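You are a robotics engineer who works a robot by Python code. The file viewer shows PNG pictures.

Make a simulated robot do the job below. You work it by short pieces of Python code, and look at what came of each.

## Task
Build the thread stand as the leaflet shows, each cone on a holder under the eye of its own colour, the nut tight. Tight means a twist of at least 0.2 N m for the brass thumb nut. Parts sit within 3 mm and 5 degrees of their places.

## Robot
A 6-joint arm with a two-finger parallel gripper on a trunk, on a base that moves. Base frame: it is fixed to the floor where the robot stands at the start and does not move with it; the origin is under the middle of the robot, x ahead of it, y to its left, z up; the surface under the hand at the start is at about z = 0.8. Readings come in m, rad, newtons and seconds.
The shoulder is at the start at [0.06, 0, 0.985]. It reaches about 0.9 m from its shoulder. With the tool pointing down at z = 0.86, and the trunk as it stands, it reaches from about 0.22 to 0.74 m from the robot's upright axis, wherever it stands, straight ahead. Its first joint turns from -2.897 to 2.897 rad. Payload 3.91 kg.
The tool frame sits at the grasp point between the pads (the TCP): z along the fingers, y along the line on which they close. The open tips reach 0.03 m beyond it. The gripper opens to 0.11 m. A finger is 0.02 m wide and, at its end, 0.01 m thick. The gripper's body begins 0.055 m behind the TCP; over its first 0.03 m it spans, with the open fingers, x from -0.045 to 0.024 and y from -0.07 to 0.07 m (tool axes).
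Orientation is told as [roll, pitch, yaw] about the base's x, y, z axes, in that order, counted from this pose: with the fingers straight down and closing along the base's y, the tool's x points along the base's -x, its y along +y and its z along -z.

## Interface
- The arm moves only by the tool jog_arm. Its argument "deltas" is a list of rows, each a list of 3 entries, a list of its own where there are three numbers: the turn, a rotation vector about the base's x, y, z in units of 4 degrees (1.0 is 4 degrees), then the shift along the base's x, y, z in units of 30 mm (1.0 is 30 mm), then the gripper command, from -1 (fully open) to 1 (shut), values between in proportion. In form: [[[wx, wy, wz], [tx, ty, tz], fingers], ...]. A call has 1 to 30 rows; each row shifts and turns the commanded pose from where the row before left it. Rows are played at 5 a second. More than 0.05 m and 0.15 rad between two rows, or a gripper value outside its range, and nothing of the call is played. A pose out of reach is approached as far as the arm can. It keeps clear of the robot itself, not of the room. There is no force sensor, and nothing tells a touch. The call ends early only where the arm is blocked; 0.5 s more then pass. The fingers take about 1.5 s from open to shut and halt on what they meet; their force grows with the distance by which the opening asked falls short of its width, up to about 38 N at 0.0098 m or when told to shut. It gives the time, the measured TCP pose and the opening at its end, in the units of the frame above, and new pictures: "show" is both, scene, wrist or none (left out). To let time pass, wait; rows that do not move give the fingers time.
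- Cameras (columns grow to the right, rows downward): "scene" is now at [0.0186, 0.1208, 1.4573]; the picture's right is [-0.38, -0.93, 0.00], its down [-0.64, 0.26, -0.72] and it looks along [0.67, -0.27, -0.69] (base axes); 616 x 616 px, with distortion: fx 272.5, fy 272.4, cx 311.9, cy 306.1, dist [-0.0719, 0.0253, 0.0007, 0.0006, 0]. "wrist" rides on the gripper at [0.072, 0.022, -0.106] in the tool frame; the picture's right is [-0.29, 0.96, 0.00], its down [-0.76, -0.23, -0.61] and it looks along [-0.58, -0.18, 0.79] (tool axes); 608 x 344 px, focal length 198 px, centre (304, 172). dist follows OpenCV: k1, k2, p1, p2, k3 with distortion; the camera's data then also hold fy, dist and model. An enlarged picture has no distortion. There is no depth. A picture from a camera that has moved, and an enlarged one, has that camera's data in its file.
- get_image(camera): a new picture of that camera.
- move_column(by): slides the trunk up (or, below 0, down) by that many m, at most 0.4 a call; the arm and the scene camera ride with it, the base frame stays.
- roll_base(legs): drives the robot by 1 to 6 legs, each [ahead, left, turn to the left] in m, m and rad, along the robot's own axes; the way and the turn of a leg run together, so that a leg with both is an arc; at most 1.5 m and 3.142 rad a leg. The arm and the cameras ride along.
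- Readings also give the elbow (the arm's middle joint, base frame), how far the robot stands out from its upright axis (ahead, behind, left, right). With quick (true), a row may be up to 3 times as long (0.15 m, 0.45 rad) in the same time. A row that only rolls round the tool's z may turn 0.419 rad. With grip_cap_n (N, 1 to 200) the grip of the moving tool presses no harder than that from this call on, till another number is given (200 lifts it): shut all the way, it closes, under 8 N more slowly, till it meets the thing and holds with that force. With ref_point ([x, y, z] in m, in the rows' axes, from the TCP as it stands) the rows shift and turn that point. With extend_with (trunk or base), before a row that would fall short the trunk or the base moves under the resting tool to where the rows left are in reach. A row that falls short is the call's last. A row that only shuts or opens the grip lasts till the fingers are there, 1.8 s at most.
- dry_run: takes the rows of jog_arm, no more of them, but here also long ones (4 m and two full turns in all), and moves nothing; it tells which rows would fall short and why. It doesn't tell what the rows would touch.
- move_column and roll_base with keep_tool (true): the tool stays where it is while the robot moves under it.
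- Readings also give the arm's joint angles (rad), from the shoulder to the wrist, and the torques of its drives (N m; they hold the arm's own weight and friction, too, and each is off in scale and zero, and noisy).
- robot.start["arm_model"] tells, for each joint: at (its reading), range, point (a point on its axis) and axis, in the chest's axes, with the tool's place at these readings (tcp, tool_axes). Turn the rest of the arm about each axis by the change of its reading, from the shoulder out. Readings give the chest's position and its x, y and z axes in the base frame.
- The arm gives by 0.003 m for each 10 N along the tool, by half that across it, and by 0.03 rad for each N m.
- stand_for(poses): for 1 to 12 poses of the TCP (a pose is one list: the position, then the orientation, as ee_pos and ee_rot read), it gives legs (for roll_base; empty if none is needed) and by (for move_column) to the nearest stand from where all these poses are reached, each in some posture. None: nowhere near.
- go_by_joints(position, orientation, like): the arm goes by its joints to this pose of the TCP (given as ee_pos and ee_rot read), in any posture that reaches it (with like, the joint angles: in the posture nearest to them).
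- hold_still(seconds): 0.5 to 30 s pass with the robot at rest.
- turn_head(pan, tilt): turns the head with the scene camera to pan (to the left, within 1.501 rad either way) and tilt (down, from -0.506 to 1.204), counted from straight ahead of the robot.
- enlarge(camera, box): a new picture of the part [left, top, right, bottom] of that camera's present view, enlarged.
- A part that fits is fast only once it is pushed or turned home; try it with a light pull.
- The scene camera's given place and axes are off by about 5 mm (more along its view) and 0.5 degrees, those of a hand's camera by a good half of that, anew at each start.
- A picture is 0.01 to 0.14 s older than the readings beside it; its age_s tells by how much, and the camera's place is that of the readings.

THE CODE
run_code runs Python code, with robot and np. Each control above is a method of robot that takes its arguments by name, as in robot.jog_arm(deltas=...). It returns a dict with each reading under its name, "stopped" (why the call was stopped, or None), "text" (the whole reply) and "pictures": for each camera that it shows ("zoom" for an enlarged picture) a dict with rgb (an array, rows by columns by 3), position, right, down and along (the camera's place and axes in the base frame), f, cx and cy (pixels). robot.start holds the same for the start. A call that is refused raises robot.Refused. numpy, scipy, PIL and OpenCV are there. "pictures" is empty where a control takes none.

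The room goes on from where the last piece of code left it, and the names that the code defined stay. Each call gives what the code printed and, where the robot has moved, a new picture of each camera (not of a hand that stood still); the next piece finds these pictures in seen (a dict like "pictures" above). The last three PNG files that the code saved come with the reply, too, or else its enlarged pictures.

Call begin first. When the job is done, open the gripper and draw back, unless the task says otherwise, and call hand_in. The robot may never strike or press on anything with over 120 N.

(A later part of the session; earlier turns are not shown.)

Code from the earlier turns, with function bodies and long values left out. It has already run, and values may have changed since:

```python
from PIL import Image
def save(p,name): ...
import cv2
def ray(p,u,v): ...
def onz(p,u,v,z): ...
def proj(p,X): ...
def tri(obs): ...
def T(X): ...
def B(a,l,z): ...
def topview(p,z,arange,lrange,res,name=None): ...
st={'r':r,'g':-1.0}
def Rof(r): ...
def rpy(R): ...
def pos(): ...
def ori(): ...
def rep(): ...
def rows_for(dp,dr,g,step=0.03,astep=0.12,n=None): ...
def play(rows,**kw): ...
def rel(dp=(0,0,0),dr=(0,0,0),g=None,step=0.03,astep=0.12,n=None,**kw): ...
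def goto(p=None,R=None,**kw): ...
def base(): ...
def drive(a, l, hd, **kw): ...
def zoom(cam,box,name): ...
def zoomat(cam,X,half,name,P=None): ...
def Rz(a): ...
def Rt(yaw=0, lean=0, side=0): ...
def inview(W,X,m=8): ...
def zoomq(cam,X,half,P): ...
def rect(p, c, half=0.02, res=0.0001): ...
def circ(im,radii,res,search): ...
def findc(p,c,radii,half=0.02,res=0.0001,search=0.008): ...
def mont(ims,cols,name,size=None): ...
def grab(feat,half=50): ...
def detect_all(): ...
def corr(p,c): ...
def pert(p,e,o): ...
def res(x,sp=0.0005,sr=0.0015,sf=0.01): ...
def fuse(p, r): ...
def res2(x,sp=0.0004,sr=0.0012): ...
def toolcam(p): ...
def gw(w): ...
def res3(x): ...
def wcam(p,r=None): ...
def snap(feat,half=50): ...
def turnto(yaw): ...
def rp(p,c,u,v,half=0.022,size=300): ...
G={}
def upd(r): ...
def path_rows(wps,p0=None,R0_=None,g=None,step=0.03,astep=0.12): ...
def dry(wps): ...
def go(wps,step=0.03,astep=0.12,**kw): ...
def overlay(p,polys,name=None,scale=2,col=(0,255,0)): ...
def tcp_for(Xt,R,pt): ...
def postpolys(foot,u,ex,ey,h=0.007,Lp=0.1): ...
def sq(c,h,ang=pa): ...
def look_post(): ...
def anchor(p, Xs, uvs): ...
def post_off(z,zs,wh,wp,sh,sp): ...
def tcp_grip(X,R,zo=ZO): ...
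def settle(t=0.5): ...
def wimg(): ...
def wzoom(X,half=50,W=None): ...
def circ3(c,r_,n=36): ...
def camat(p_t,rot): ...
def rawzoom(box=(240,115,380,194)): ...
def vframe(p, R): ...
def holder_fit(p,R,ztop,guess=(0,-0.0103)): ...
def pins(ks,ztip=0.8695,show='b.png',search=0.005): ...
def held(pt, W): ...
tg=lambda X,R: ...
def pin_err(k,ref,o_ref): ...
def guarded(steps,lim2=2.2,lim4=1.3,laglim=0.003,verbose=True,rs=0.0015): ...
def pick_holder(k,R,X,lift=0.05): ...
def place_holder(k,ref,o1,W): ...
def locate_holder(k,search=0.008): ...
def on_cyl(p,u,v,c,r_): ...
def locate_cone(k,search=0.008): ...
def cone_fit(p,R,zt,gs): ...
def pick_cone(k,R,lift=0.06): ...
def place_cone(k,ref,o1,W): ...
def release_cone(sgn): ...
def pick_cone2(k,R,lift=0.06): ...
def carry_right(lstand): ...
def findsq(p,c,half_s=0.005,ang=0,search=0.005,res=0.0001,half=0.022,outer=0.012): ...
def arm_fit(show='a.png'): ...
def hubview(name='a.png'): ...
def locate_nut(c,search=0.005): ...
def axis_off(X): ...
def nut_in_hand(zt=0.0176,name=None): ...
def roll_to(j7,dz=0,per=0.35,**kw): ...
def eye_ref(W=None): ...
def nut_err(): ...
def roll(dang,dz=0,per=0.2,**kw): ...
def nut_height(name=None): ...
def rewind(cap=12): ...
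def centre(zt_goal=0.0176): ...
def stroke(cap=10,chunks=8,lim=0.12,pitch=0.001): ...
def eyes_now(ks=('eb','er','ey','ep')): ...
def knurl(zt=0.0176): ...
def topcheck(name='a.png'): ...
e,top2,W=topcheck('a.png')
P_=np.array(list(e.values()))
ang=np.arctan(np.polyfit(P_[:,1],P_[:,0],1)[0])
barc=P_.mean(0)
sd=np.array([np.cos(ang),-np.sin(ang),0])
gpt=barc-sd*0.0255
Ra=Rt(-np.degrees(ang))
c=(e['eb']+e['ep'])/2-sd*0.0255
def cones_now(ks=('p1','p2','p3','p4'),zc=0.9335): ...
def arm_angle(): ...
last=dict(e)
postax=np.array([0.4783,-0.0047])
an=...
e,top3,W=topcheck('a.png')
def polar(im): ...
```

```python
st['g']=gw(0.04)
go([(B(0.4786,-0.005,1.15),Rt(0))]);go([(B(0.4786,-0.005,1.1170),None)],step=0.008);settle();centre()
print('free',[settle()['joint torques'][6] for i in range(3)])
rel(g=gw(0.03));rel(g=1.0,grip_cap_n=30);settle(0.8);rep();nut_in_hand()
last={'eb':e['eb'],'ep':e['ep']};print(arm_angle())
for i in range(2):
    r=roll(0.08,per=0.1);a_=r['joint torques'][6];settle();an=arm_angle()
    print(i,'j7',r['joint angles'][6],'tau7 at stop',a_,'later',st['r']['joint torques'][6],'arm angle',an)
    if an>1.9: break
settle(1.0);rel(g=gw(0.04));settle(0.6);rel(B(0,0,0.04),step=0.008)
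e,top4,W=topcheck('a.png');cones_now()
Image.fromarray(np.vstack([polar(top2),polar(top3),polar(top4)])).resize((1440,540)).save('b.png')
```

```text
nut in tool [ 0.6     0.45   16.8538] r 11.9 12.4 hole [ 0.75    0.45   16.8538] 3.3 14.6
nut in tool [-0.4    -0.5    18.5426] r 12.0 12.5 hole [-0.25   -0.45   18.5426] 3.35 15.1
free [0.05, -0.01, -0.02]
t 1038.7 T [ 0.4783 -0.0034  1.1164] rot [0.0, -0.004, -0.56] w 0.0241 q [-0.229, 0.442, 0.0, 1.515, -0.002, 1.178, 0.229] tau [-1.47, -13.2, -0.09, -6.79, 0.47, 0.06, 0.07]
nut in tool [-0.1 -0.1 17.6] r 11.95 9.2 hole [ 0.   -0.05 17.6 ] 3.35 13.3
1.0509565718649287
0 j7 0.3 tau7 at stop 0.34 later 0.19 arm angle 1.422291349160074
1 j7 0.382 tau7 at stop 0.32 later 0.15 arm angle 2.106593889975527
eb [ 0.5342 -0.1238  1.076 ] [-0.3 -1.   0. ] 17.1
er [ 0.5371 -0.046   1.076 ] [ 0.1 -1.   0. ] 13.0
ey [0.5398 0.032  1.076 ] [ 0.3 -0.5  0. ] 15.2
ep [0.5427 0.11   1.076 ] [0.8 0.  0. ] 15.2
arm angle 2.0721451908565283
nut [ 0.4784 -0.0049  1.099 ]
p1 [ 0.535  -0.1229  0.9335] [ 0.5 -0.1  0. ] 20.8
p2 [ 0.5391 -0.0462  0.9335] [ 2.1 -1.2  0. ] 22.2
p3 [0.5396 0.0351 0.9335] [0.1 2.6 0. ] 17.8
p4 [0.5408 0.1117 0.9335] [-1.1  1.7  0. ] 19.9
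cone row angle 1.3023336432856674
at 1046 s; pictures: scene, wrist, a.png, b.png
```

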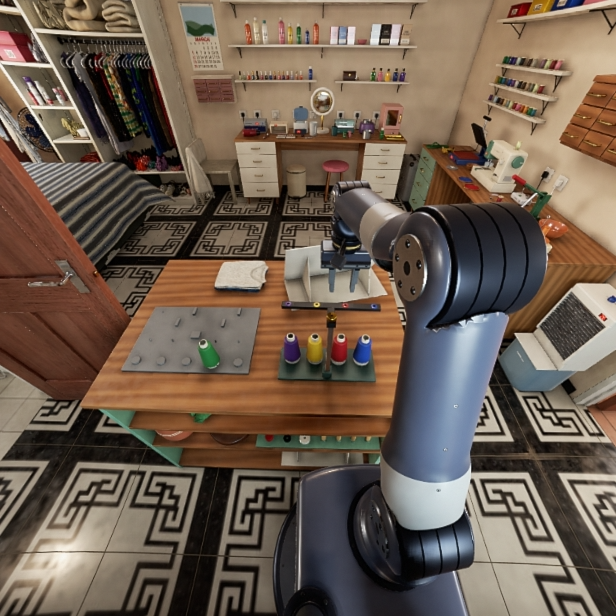

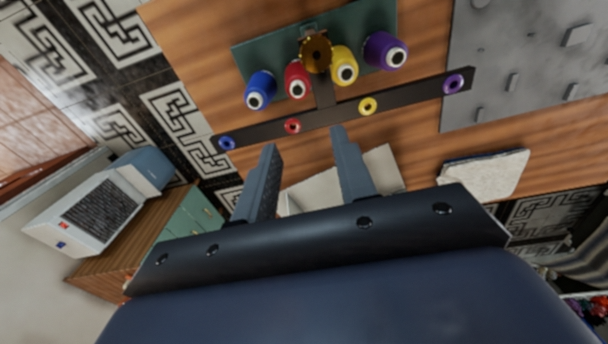

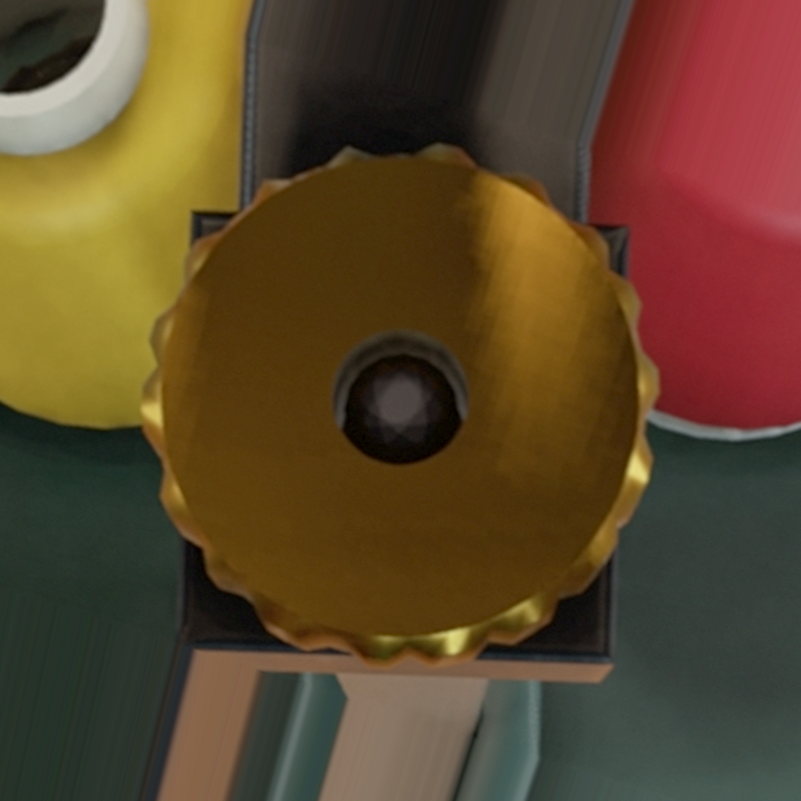

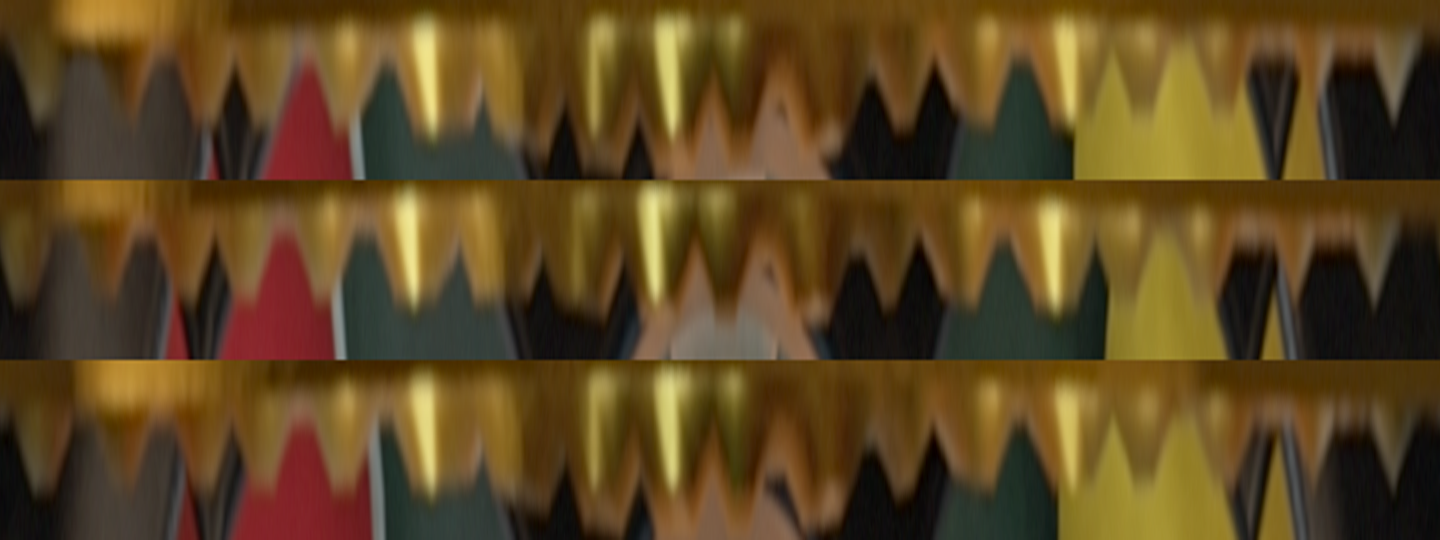

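```python
wps=[(B(0.50,-0.03,1.19),Rt(0)),(B(0.36,-0.03,1.19),Rt(0)),(B(0.36,-0.03,1.10),Rt(0,-25)),(B(0.38,-0.03,0.90),Rt(0,-35))]
r=dry(wps)
if 'every row' in r['text']:
    go(wps,step=0.025);settle();rep()
    W=wimg();side=[{k:wzoom(np.r_[G[k][:2],0.825],42,W) for k in ['p1','p2','p3','p4']}]
    mont([overlay(p,[circ3(np.r_[G[k][:2],0.818],0.0266,72)],scale=1) for k,p in side[0].items()],2,'a.png')
```

```text
would fall short: row 4 (row 4: joint 6 at its end (1 is at the shoulder); short by 0.031 m and 0.035 rad; another posture of the arm reaches the last pose; with extend_with the robot looks for a place from which the rows are in reach)
at 1046 s; pictures: scene, wrist
```

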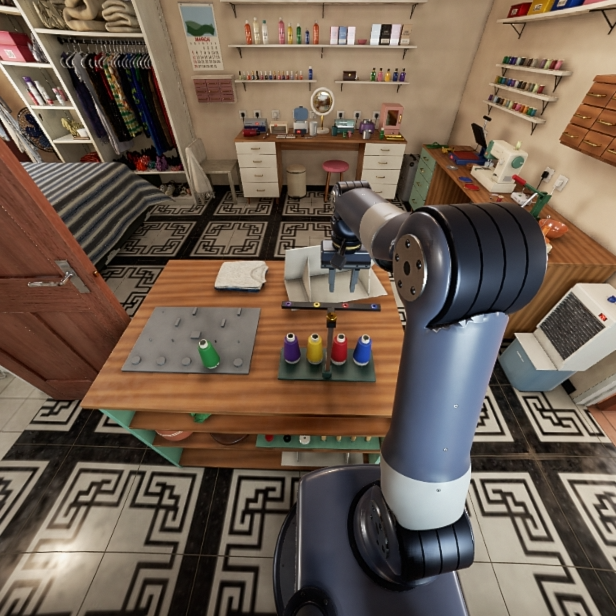

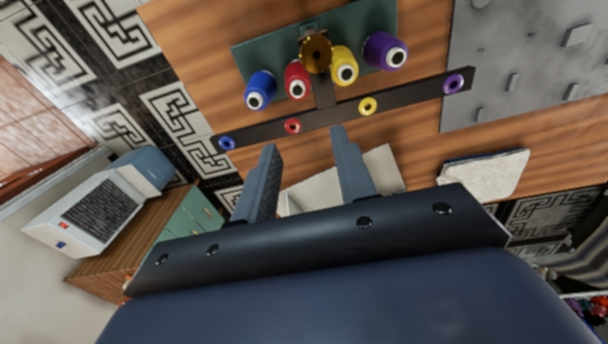

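```python
go([(B(0.50,-0.03,1.19),Rt(0)),(B(0.40,-0.03,1.19),Rt(0))],step=0.025)
drive(-0.14,-0.05,0);upd(robot.move_column(by=-0.20));rep()
upd(robot.turn_head(pan=0.0,tilt=0.7))
wps=[(B(0.33,-0.03,1.0),Rt(0,-25)),(B(0.39,-0.03,0.89),Rt(0,-38))]
r=dry(wps)
if 'every row' in r['text']:
    go(wps,step=0.025);settle();rep()
    W=wimg();side=[{k:wzoom(np.r_[G[k][:2],0.825],42,W) for k in ['p1','p2','p3','p4']}]
    mont([overlay(p,[circ3(np.r_[G[k][:2],0.818],0.0266,72)],scale=1) for k,p in side[0].items()],2,'a.png')
```

```text
base T [-0.1418 -0.0457  0.    ] hd 0.00548667764616273 [-0.141, 0.0364, 1.1332]
t 1052.0 T [0.2606 0.0292 0.9904] rot [0.001, 0.0, -0.565] w 0.0395 q [-0.209, 0.159, 0.0, 1.641, 0.002, 1.342, 0.213] tau [-0.18, -8.87, 0.2, -6.38, -0.03, -0.02, 0.02]
every row is in reach
t 1056.1 T [ 0.39   -0.0291  0.8917] rot [-0.002, -0.656, -0.559] w 0.0395 q [-0.04, 0.363, 0.0, 1.883, -0.11, 0.237, 0.138] tau [-0.25, -11.21, 0.32, -5.87, 0.05, -0.6, -0.01]
at 1056 s; pictures: scene, wrist, a.png
```

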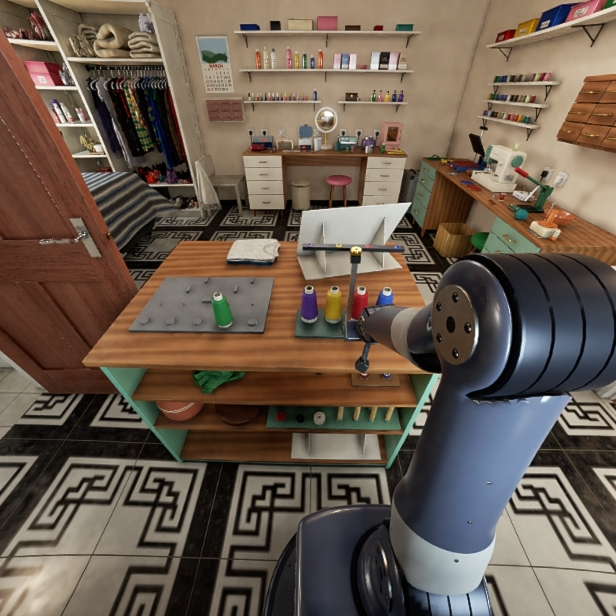

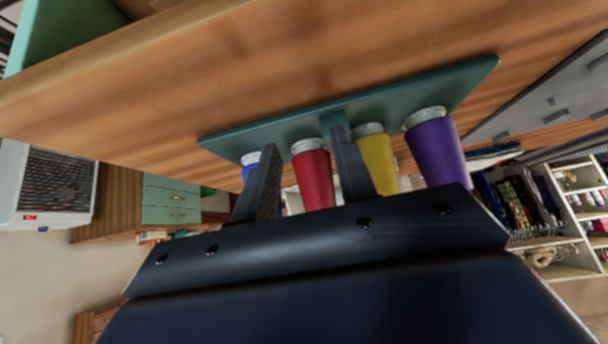

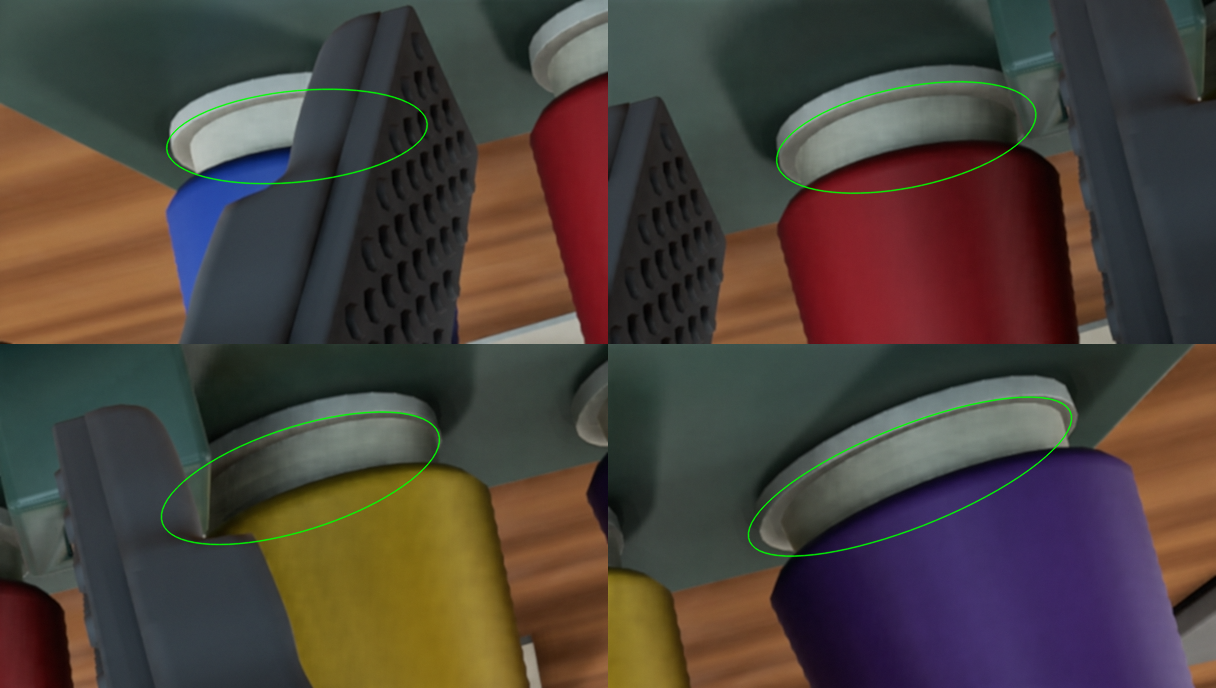

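```python
st['g']=-1;side=[]
for (a,l,z_,yaw) in [(0.40,-0.08,0.915,12),(0.40,0.03,0.915,-12)]:
    go([(B(a,l,z_),Rt(yaw,-33))],step=0.02);settle(0.8);rep()
    W=wimg();side.append({k:wzoom(np.r_[G[k][:2],0.822],45,W) for k in ['p1','p2','p3','p4']})
ims=[]
for s_ in side:
    for k,p in s_.items():
        im=rect(p,np.r_[G[k][:2],0.8172],0.036,0.00018);im=np.clip((im/255.)**0.75*255,0,255).astype(np.uint8)
        cv2.drawMarker(im,(200,200),(0,255,0),cv2.MARKER_CROSS,10,1);ims.append(im)
mont(ims,4,'a.png')
```

```text
t 1057.9 T [ 0.4016 -0.0826  0.9118] rot [0.008, -0.581, -0.363] w 0.1096 q [0.168, 0.377, 0.0, 1.749, 0.435, 0.51, -0.696] tau [-0.6, -11.71, 0.16, -6.17, 0.16, -0.44, 0.03]
t 1060.3 T [0.3986 0.0329 0.9141] rot [-0.009, -0.577, -0.769] w 0.1096 q [-0.265, 0.389, 0.0, 1.721, -0.501, 0.567, 0.841] tau [-0.28, -11.84, 0.16, -6.09, -0.25, -0.38, 0.0]
at 1060 s; pictures: scene, wrist, a.png
```

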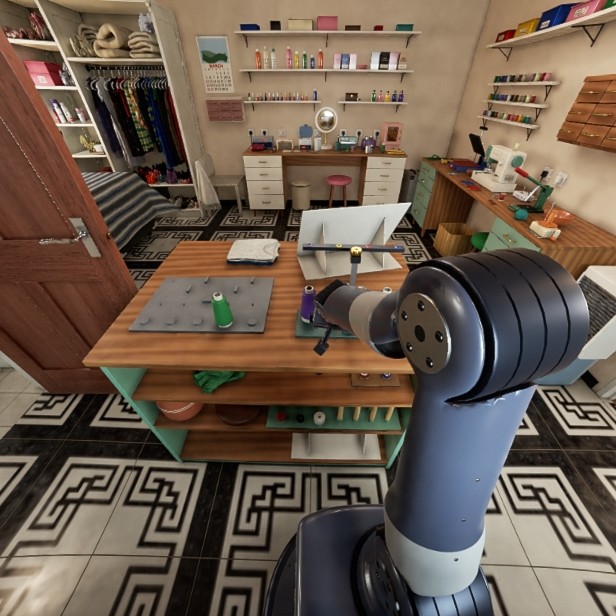

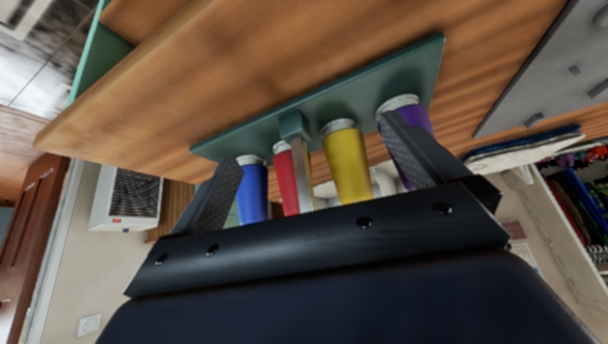

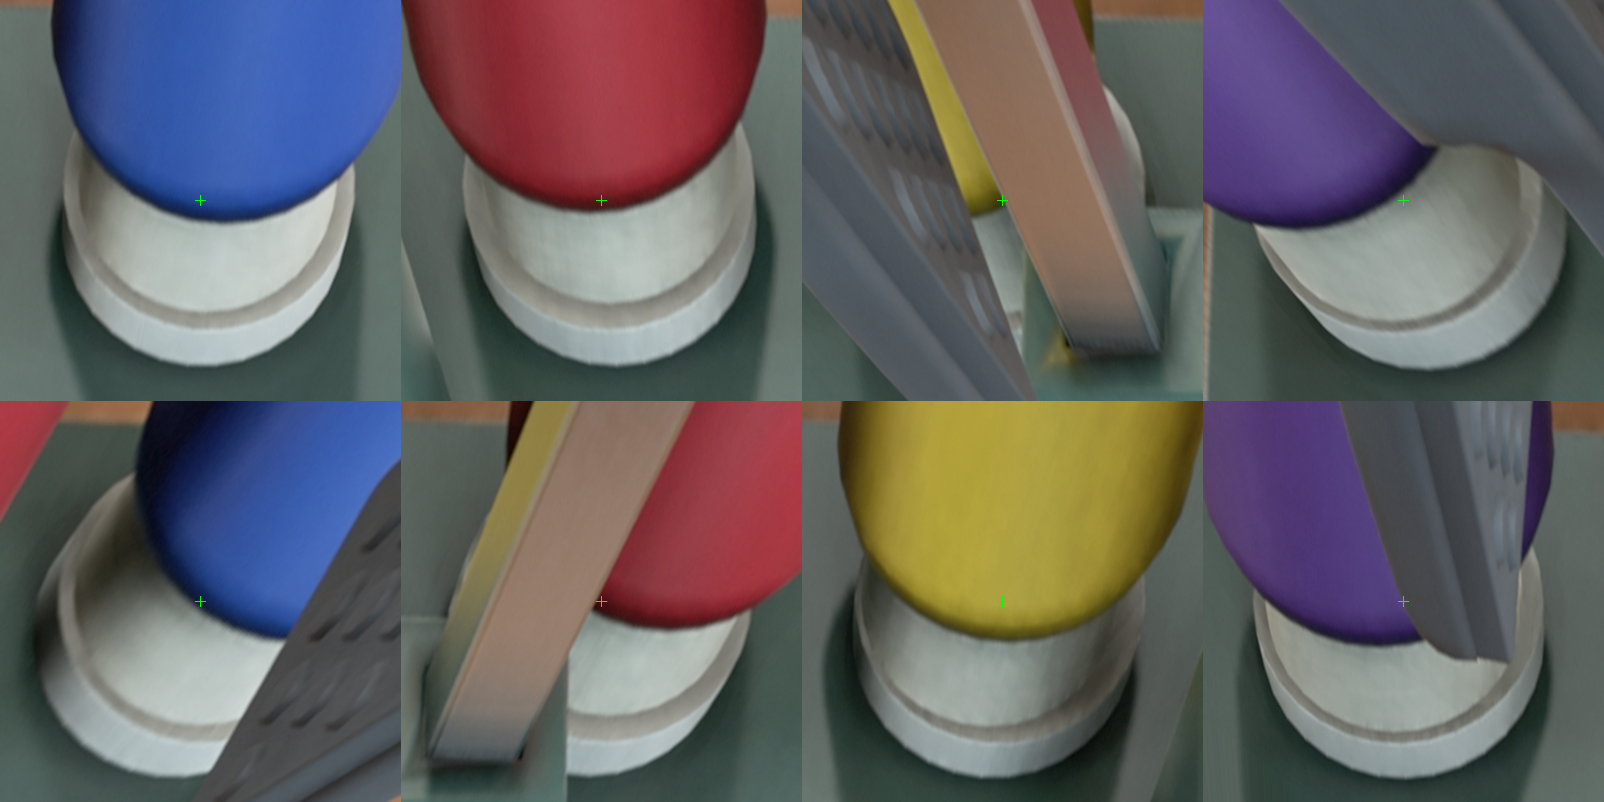

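```python
go([(B(0.33,0.02,0.98),Rt(0,-20)),(B(0.26,-0.10,1.08),Rt(0,0)),(B(0.18,-0.28,1.12),Rt(-30,0))],step=0.025);settle(2.0);rep()
upd(robot.turn_head(pan=0.15,tilt=0.65))
zoomat('scene',B(0.52,-0.005,0.95),70,'a.png');zf=zoomat('scene',B(0.68,0.25,0.86),140,'b.png')
zoomat('scene',B(0.48,-0.005,1.085),26,'c.png')
P=robot.get_image(camera='scene')['pictures']['scene']
print(proj(zf,B(0.521,0.384,0.924)))
```

```text
t 1067.2 T [ 0.1799 -0.2825  1.1222] rot [-0.003, 0.003, -1.091] w 0.1096 q [0.738, 0.126, 0.0, 1.279, -0.003, 1.738, -0.209] tau [-0.16, -8.26, 0.12, -7.09, -0.03, 0.04, 0.02]
[[198.0226 326.7313]]
at 1068 s; pictures: scene, wrist, a.png, b.png, c.png
```

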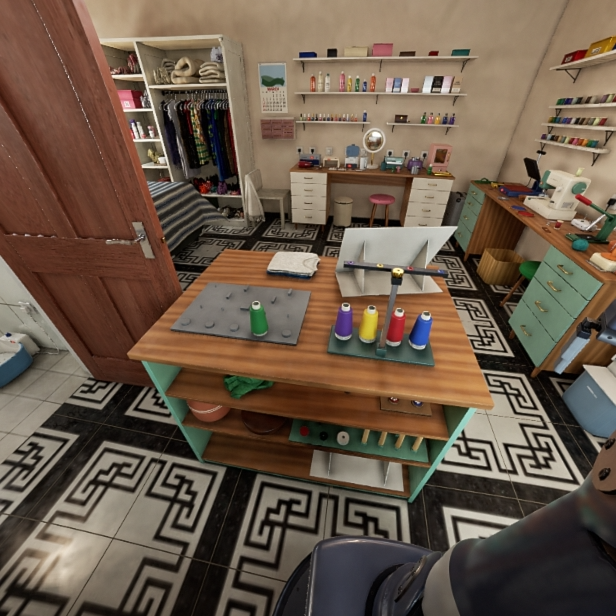

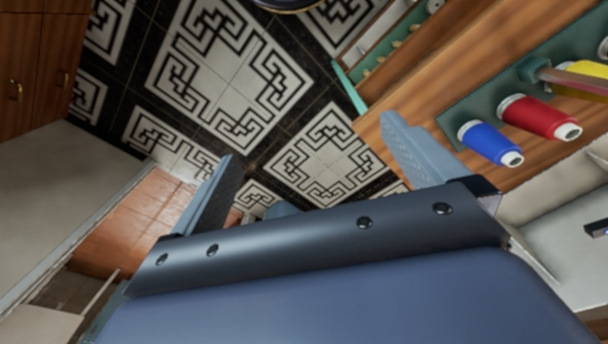

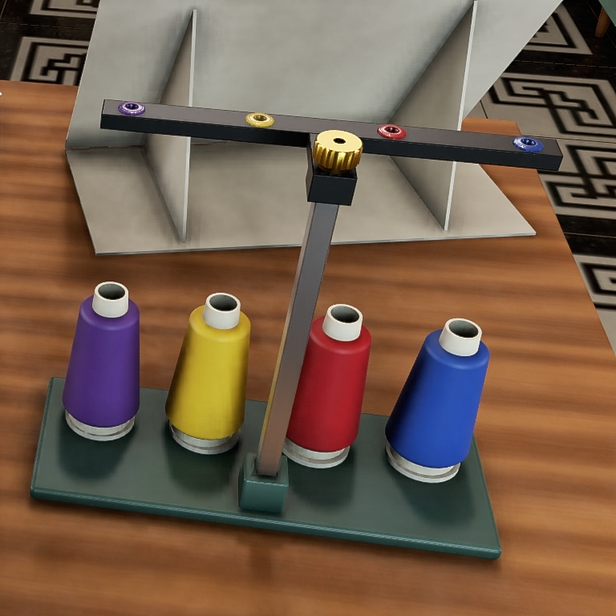

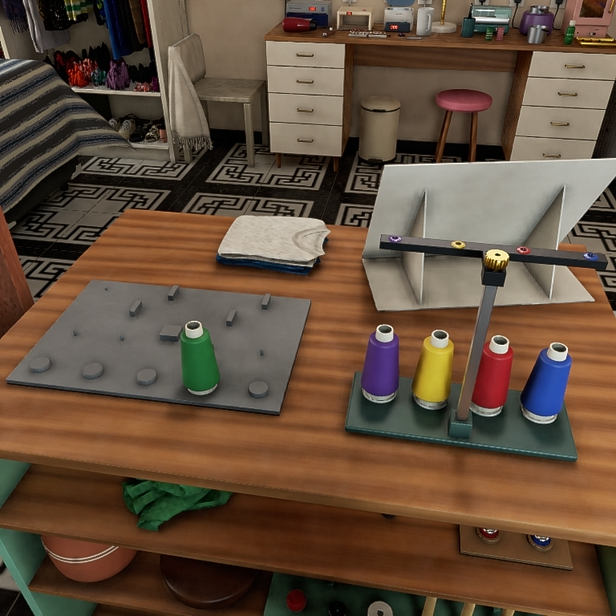

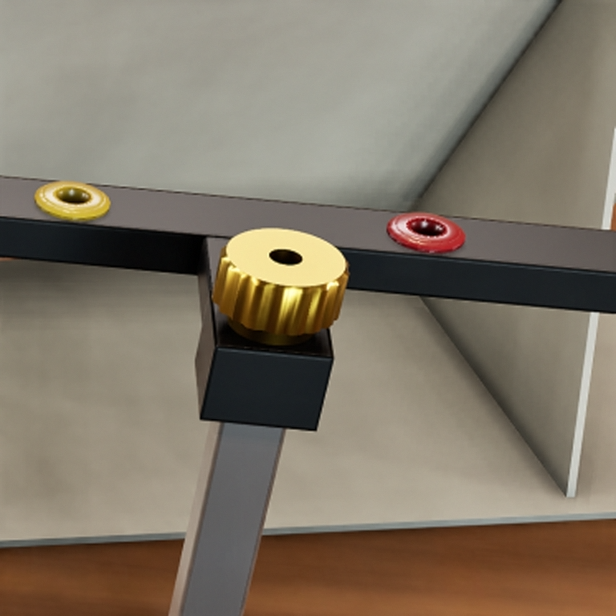

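Request:
hand_in()

```text
Handed in.
```

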